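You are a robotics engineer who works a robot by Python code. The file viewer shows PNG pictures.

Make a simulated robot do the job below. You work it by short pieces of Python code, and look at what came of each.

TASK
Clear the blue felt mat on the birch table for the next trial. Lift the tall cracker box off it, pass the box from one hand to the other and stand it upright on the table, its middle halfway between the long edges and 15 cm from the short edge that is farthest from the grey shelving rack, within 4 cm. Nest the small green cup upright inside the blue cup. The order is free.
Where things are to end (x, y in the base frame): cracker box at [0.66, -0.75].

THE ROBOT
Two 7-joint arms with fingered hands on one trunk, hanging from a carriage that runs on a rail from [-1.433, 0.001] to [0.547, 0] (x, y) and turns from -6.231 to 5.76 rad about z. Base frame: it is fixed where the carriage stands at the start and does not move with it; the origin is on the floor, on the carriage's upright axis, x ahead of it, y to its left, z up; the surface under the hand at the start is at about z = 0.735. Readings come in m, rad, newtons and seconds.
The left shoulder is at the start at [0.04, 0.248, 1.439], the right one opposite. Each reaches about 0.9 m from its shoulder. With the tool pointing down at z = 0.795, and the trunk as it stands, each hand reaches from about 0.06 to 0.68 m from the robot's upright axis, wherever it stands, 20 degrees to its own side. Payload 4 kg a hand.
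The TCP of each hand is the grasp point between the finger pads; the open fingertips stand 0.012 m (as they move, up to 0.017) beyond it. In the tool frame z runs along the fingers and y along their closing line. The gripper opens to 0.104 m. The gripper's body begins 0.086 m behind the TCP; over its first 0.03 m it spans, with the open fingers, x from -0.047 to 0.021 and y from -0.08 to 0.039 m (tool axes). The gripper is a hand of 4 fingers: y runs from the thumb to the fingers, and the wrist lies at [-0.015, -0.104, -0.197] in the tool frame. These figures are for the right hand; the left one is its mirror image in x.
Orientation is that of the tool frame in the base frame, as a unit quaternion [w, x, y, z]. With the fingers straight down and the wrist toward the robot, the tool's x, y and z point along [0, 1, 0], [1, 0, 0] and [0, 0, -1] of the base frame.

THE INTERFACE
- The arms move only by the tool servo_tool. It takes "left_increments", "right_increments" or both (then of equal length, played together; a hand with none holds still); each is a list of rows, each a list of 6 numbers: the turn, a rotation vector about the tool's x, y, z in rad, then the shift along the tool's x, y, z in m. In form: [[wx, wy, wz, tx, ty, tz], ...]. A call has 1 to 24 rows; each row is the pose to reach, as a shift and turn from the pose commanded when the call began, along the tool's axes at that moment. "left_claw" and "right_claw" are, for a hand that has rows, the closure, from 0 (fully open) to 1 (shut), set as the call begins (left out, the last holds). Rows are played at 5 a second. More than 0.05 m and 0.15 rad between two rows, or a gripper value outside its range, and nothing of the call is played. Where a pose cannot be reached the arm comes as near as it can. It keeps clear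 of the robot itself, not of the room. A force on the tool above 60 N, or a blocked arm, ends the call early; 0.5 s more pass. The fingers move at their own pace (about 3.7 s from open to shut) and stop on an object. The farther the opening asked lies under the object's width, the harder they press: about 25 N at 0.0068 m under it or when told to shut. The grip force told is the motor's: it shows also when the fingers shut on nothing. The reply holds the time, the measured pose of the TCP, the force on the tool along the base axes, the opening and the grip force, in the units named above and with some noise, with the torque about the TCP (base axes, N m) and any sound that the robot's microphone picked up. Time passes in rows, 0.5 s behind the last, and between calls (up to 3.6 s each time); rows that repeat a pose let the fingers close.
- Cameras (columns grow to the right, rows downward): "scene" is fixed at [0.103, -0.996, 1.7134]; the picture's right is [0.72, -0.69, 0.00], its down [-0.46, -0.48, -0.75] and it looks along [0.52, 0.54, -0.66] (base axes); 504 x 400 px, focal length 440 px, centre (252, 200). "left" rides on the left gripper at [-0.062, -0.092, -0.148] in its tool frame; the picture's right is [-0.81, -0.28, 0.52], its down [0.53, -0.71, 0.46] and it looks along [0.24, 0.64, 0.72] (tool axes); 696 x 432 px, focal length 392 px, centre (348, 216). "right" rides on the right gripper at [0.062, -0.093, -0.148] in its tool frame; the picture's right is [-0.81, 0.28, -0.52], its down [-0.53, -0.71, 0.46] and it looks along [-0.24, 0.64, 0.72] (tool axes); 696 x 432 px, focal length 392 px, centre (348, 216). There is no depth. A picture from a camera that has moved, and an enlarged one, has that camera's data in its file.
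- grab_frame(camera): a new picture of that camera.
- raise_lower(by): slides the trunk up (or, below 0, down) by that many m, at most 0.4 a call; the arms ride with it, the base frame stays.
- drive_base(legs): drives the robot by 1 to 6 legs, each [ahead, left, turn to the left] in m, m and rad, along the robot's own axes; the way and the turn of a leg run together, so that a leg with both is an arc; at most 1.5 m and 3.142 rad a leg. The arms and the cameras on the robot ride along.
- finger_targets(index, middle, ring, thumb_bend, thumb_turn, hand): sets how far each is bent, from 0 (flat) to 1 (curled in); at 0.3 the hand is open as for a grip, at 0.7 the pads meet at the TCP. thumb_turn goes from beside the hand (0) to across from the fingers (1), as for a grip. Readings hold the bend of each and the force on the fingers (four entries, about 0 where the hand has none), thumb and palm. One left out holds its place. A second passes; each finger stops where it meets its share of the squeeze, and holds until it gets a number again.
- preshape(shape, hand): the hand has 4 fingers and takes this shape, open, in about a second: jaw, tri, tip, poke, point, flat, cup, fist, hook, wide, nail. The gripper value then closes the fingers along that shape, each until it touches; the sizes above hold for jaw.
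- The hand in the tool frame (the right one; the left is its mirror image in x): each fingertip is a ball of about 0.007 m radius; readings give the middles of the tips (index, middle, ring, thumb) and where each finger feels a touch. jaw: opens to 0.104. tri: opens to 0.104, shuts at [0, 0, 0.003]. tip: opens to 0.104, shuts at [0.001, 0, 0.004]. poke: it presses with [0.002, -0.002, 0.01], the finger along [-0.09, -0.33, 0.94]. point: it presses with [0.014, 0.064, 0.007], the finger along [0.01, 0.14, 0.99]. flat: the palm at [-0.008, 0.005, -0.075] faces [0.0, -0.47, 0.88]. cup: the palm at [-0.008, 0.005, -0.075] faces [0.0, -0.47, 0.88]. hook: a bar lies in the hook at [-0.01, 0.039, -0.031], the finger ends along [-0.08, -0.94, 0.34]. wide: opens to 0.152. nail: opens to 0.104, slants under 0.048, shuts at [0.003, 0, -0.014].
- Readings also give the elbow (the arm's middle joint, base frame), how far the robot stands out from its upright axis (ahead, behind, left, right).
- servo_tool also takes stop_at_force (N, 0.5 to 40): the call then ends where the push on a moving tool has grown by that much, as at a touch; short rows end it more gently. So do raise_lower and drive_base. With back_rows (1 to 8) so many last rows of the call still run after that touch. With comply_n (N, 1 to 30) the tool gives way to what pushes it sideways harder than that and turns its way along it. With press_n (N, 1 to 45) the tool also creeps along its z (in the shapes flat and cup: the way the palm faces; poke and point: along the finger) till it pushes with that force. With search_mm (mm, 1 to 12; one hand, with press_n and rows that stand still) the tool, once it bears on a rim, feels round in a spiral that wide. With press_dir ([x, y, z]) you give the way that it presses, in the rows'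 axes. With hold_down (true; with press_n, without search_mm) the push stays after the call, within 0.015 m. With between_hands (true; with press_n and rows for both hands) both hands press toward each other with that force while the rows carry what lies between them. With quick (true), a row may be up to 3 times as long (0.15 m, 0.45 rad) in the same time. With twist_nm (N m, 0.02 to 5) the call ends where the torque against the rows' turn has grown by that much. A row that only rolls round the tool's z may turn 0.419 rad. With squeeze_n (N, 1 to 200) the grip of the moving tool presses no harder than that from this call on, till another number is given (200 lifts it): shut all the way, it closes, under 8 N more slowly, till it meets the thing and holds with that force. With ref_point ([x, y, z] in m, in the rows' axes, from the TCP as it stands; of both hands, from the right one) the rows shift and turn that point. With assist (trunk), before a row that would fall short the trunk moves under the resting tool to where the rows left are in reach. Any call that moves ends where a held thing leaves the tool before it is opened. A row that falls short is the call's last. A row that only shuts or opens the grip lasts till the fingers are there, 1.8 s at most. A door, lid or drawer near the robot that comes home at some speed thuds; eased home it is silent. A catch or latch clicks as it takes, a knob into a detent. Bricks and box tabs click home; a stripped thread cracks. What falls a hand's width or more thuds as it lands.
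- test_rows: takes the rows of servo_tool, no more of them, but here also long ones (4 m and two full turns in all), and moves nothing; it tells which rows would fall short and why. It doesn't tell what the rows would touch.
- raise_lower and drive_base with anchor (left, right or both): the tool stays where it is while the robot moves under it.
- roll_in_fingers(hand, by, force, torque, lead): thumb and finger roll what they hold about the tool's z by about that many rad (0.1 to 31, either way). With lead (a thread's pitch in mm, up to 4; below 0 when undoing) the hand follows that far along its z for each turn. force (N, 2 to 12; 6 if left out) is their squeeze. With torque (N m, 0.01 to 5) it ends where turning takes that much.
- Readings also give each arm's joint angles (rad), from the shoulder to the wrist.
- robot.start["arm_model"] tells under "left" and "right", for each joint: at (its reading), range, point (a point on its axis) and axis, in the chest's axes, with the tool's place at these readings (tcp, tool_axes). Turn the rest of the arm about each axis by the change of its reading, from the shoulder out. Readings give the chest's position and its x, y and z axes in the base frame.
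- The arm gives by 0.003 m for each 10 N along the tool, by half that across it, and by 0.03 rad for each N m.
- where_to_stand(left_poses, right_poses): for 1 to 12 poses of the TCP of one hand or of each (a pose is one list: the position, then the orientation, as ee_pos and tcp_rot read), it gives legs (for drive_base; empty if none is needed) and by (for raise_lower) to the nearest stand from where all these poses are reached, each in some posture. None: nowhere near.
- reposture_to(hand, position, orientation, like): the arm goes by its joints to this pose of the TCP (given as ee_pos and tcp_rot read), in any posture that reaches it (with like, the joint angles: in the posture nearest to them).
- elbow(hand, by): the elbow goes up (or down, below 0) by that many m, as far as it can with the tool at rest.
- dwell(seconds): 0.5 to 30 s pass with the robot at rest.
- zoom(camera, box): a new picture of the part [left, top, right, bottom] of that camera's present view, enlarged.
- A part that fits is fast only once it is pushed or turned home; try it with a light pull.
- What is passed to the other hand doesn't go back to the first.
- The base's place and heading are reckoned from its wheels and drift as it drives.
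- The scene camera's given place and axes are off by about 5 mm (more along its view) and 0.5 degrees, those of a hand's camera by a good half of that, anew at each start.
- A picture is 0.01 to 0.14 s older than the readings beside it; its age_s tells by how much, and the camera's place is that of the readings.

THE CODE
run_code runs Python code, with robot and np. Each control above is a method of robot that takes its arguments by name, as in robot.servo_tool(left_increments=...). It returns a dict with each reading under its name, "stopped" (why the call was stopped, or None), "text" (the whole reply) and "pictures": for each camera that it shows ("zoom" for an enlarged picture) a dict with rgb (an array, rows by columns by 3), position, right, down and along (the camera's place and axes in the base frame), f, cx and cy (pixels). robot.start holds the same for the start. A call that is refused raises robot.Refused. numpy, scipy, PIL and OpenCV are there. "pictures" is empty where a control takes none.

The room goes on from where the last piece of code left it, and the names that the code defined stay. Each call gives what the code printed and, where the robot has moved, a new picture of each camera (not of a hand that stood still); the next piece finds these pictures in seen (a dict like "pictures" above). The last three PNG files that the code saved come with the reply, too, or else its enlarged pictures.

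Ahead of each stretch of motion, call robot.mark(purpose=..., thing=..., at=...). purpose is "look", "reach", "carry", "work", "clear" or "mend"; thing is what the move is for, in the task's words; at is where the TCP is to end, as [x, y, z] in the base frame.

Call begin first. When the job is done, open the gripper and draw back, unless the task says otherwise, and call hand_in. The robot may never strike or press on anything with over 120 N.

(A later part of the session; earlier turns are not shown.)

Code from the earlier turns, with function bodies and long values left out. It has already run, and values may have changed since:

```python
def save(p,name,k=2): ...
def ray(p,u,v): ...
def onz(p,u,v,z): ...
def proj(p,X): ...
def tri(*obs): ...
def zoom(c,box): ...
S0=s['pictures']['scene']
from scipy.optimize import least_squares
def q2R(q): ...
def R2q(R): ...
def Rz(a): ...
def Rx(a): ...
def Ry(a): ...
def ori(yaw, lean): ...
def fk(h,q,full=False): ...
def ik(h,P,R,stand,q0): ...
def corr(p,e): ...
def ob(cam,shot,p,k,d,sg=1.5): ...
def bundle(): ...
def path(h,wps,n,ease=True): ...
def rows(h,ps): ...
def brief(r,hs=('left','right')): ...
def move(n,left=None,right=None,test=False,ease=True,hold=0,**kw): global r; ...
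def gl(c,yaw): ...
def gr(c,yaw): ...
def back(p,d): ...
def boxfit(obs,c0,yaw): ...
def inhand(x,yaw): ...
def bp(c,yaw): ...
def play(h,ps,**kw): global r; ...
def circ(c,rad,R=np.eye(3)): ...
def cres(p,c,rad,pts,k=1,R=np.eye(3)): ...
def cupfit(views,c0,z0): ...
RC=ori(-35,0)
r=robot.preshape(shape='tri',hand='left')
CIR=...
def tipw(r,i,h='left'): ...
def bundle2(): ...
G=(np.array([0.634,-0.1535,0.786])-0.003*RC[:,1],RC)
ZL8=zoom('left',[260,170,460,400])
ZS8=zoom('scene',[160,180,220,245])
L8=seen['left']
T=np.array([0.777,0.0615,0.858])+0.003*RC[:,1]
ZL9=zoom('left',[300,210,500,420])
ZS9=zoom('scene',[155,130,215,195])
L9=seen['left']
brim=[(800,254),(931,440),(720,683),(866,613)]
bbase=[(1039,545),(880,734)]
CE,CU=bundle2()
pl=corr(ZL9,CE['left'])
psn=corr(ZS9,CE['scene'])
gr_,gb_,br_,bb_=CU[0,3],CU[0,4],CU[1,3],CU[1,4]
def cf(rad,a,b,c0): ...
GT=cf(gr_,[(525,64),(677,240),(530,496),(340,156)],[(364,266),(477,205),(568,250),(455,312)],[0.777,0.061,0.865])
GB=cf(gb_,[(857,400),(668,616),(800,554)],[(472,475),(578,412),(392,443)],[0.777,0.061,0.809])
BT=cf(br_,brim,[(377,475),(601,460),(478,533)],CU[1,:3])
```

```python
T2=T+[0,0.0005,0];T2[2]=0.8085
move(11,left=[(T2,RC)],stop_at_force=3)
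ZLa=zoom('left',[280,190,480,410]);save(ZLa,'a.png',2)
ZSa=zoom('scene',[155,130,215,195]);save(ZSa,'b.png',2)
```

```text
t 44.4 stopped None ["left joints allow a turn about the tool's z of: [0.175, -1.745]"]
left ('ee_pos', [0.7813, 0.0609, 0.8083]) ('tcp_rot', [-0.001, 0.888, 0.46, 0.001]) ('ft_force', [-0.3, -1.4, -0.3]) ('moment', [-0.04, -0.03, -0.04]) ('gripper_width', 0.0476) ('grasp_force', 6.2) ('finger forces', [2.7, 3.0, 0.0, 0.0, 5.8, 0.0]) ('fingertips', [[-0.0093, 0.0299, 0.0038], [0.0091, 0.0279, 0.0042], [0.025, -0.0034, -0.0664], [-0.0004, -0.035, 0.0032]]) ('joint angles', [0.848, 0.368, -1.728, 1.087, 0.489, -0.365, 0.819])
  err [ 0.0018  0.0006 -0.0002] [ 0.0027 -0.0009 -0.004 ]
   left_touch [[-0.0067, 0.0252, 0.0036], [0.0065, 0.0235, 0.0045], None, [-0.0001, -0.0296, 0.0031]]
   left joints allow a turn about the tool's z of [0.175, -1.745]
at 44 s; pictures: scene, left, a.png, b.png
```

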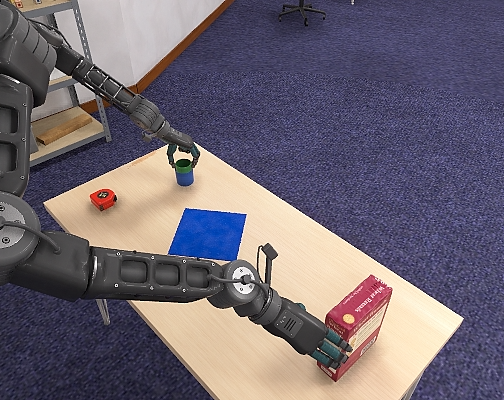

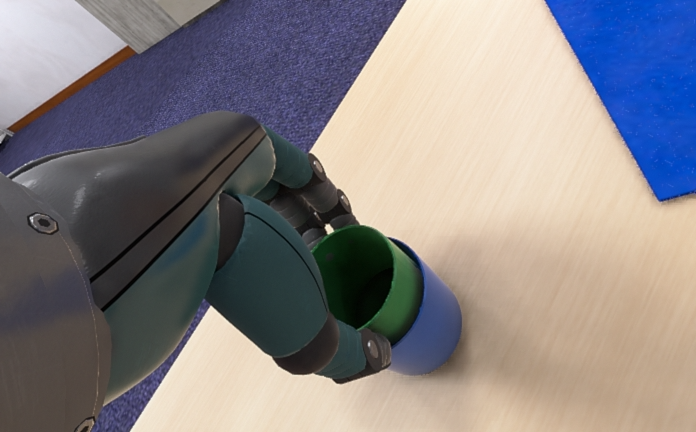

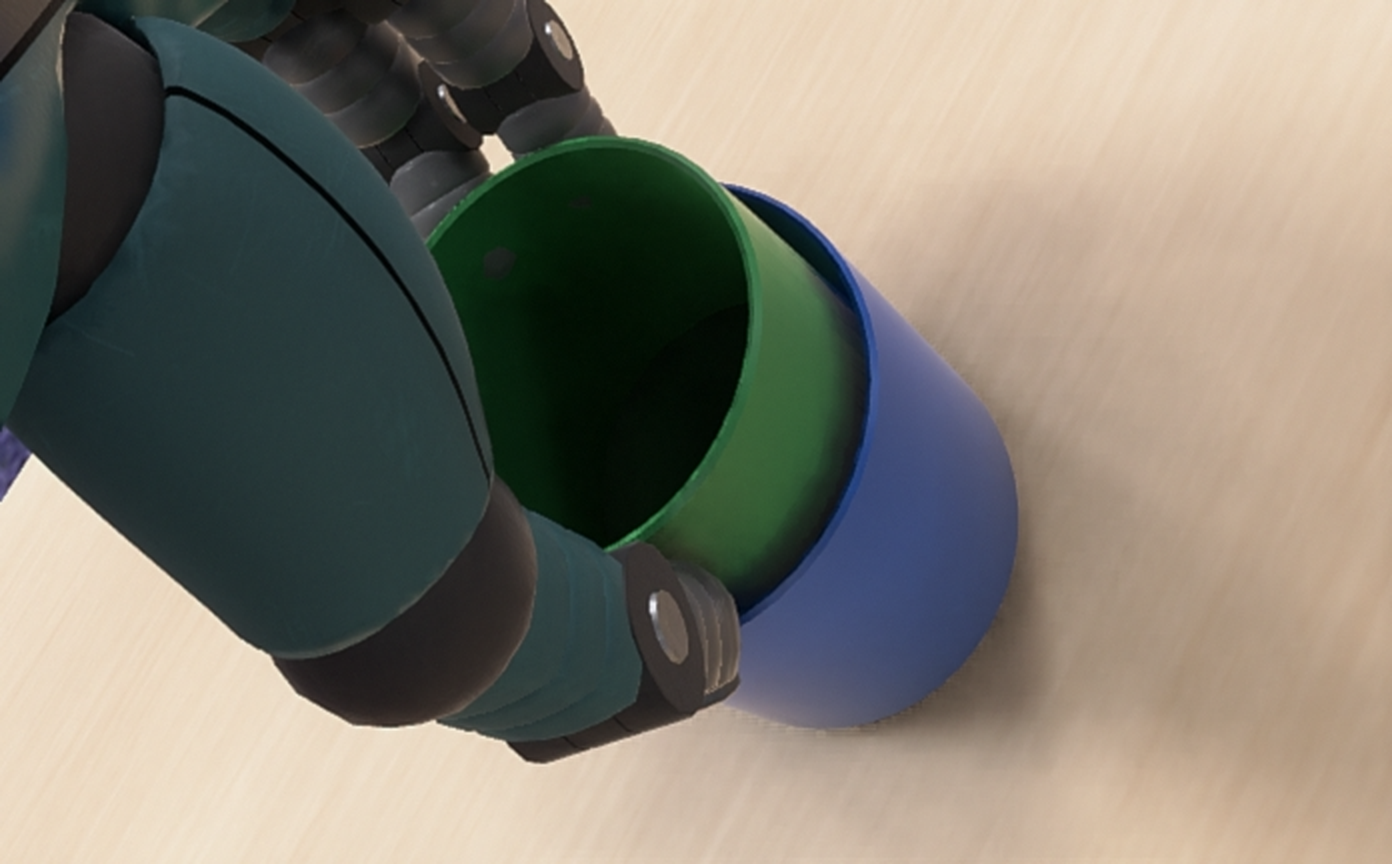

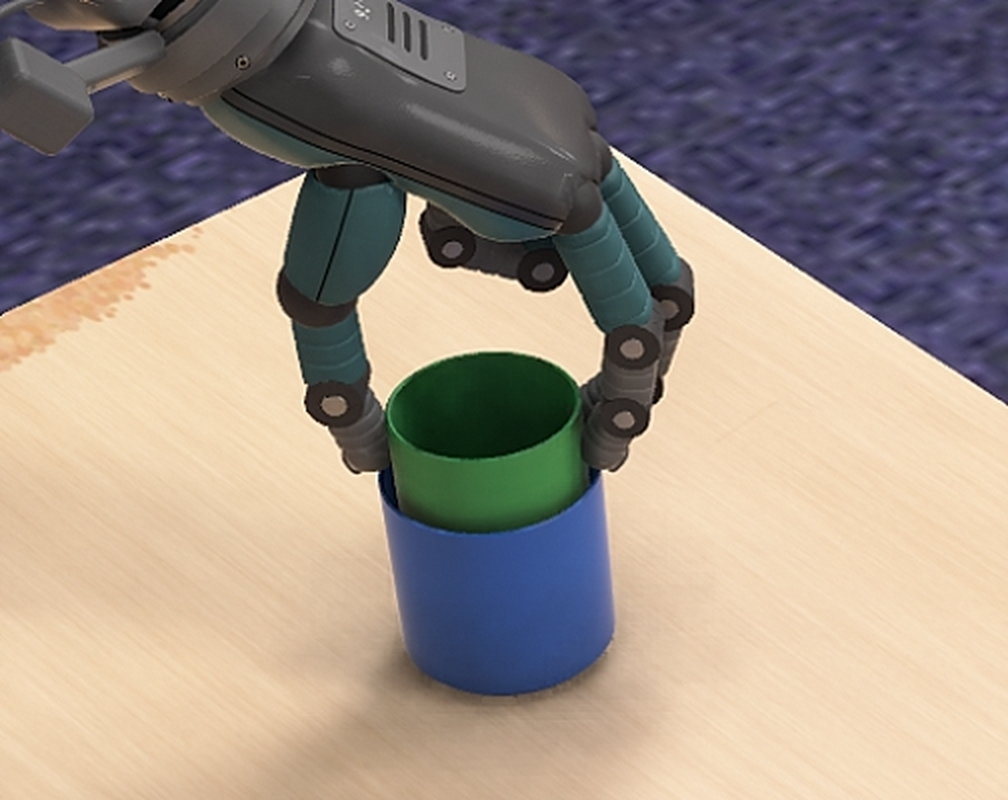

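```python
W=T2+[-0.06,0.03,0.13]
robot.mark(purpose='clear',thing='small green cup',at=list(map(float,W)))
move(1,left=[(T2,RC)],left_claw=0.28)
if max(r['left_finger forces'])<0.5:
    move(8,left=[(T2+[-0.004,0.002,0.05],RC),(W,RC)],left_claw=0.0)
ZLb=zoom('left',[300,190,500,410]);save(ZLb,'a.png',1)
ZSb=zoom('scene',[165,152,205,192]);save(ZSb,'b.png',2)
```

```text
t 45.7 stopped None ["left joints allow a turn about the tool's z of: [0.175, -1.745]"]
left ('ee_pos', [0.7815, 0.0612, 0.8085]) ('tcp_rot', [0.0, 0.887, 0.462, 0.001]) ('ft_force', [-0.7, 0.0, -0.2]) ('moment', [-0.01, 0.01, 0.02]) ('gripper_width', 0.0748) ('grasp_force', 0.1) ('finger forces', [0.0, 0.1, 0.0, 0.0, 0.0, 0.0]) ('fingertips', [[-0.0092, 0.0441, 0.0038], [0.0086, 0.0438, 0.0036], [0.0243, -0.0071, -0.0561], [0.0003, -0.0458, 0.0031]]) ('joint angles', [0.848, 0.368, -1.728, 1.087, 0.489, -0.365, 0.82])
  err [0.002  0.0009 0.    ] [ 0.0009 -0.0018  0.0005]
   left_mean force [0.13, -0.14, -0.17]
   left joints allow a turn about the tool's z of [0.175, -1.745]
t 47.8 stopped None ["left joints allow a turn about the tool's z of: [0.524, -2.618]"]
left ('ee_pos', [0.7222, 0.0902, 0.9384]) ('tcp_rot', [0.001, 0.887, 0.462, 0.001]) ('ft_force', [-0.7, -0.2, -1.1]) ('moment', [-0.02, 0.03, -0.02]) ('gripper_width', 0.0988) ('grasp_force', 0.0) ('finger forces', [0.0, 0.0, 0.1, 0.0, 0.1, 0.1]) ('fingertips', [[-0.0082, 0.0575, 0.0028], [0.0094, 0.0592, 0.0044], [0.0243, -0.0071, -0.0561], [0.0006, -0.06, 0.002]]) ('joint angles', [0.969, 0.745, -1.702, 1.778, 0.435, -0.679, 0.92])
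  err [ 0.0027 -0.0001 -0.0001] [-0.0009 -0.0027  0.0005]
   left joints allow a turn about the tool's z of [0.524, -2.618]
at 48 s; pictures: scene, left, a.png, b.png
```

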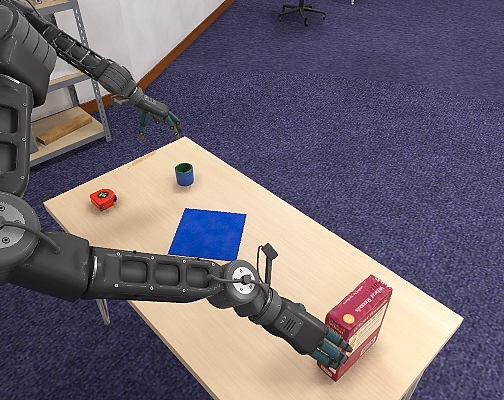

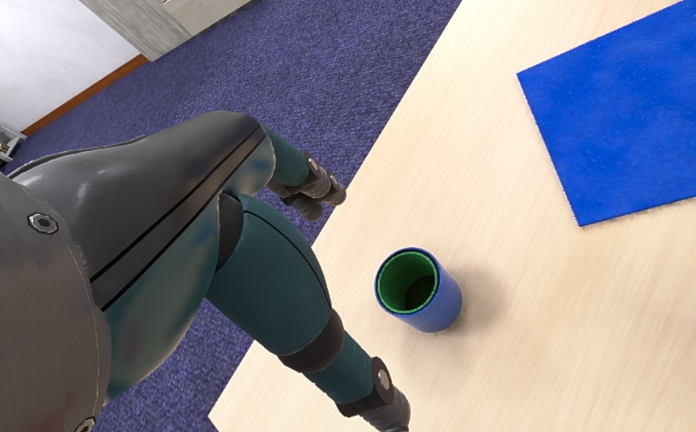

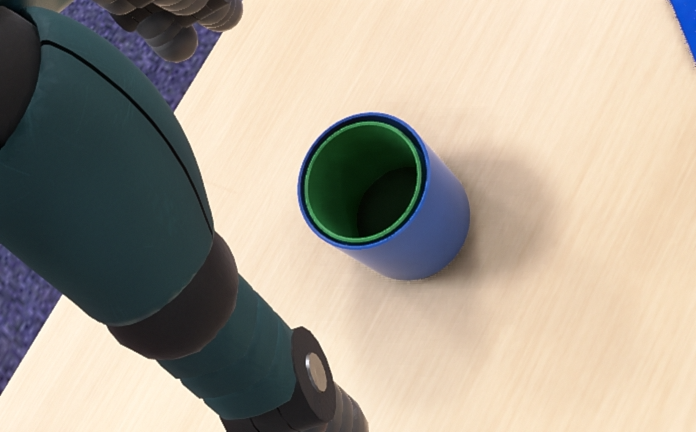

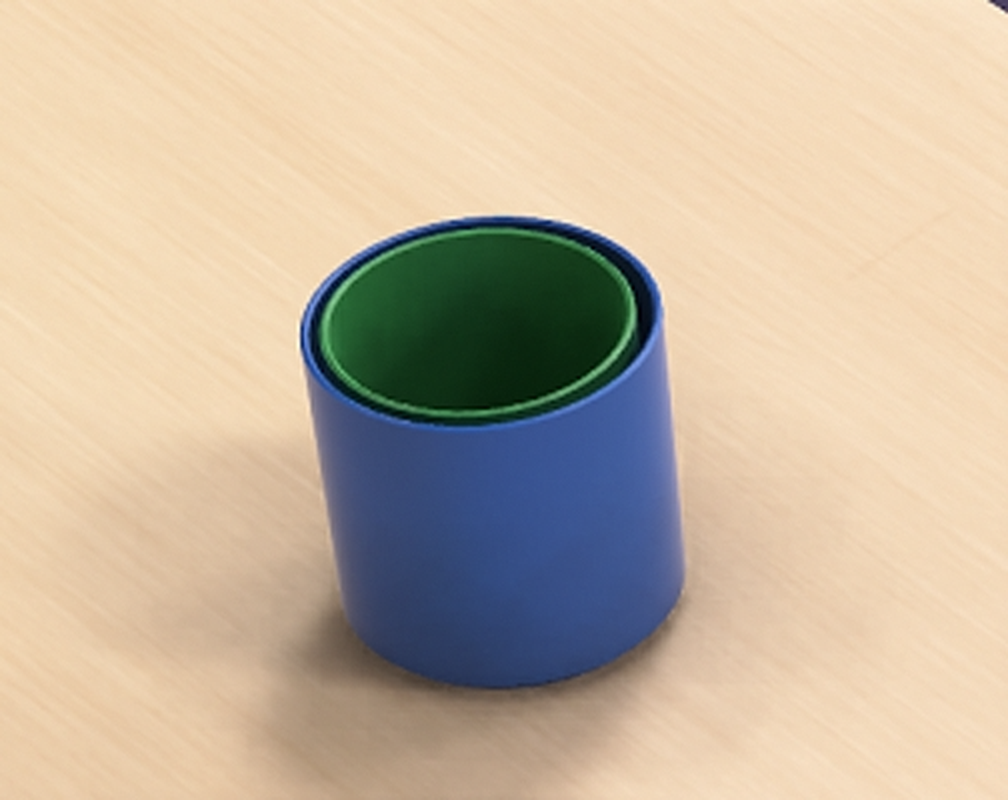

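```python
Zf=zoom('scene',[295,255,420,395]);save(Zf,'a.png',2)
Rf=robot.grab_frame(camera='right')['pictures']['right'];save(Rf,'b.png',1)
pc=corr(Zf,CE['scene']);c=(onz(pc,136,313.5,0.734)+onz(pc,305.5,247,0.734))/2
K=[onz(corr(S0,CE['scene']),*uv,0.734) for uv in [(43,203),(185,137),(464,318)]]
print('box',c,'table mid x',(K[0][0]+K[1][0])/2,'from short edge',c[1]-K[2][1])
print([tipw(r,i,'right') for i in range(4)])
```

```text
box [ 0.6545 -0.7495  0.734 ] table mid x 0.6540889528038605 from short edge 0.15000480223942825
[array([ 0.5207, -0.8122,  0.9874]), array([ 0.5074, -0.8121,  0.9769]), array([ 0.4915, -0.8119,  0.97  ]), array([ 0.5145, -0.6939,  0.9846])]
at 48 s; pictures: a.png, b.png
```

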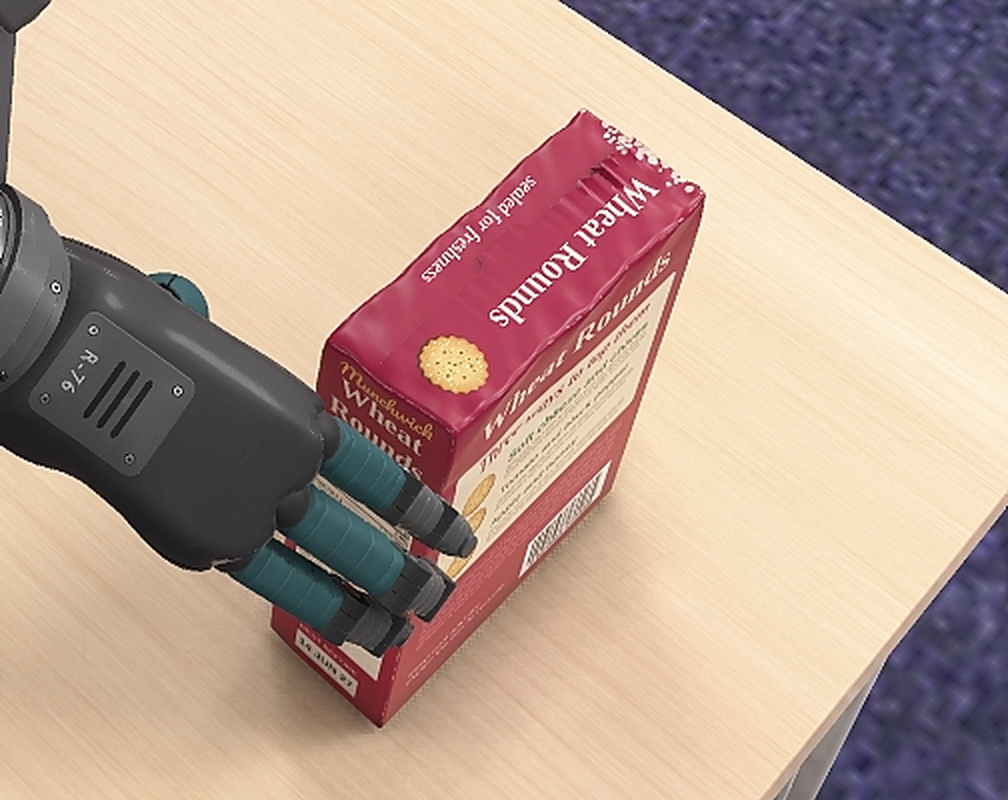

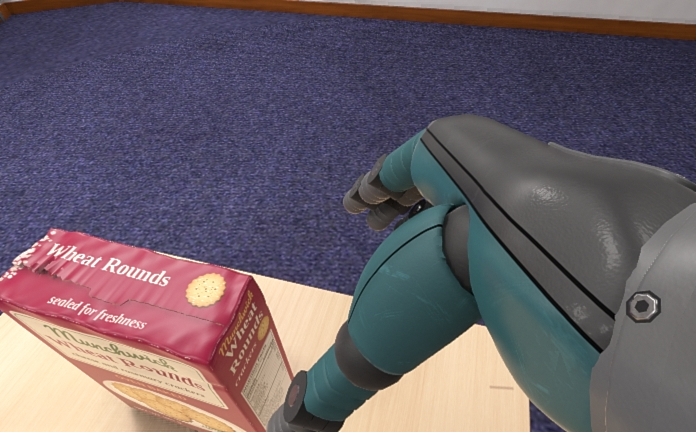

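Request:
hand_in()

```text
Handed in.
```

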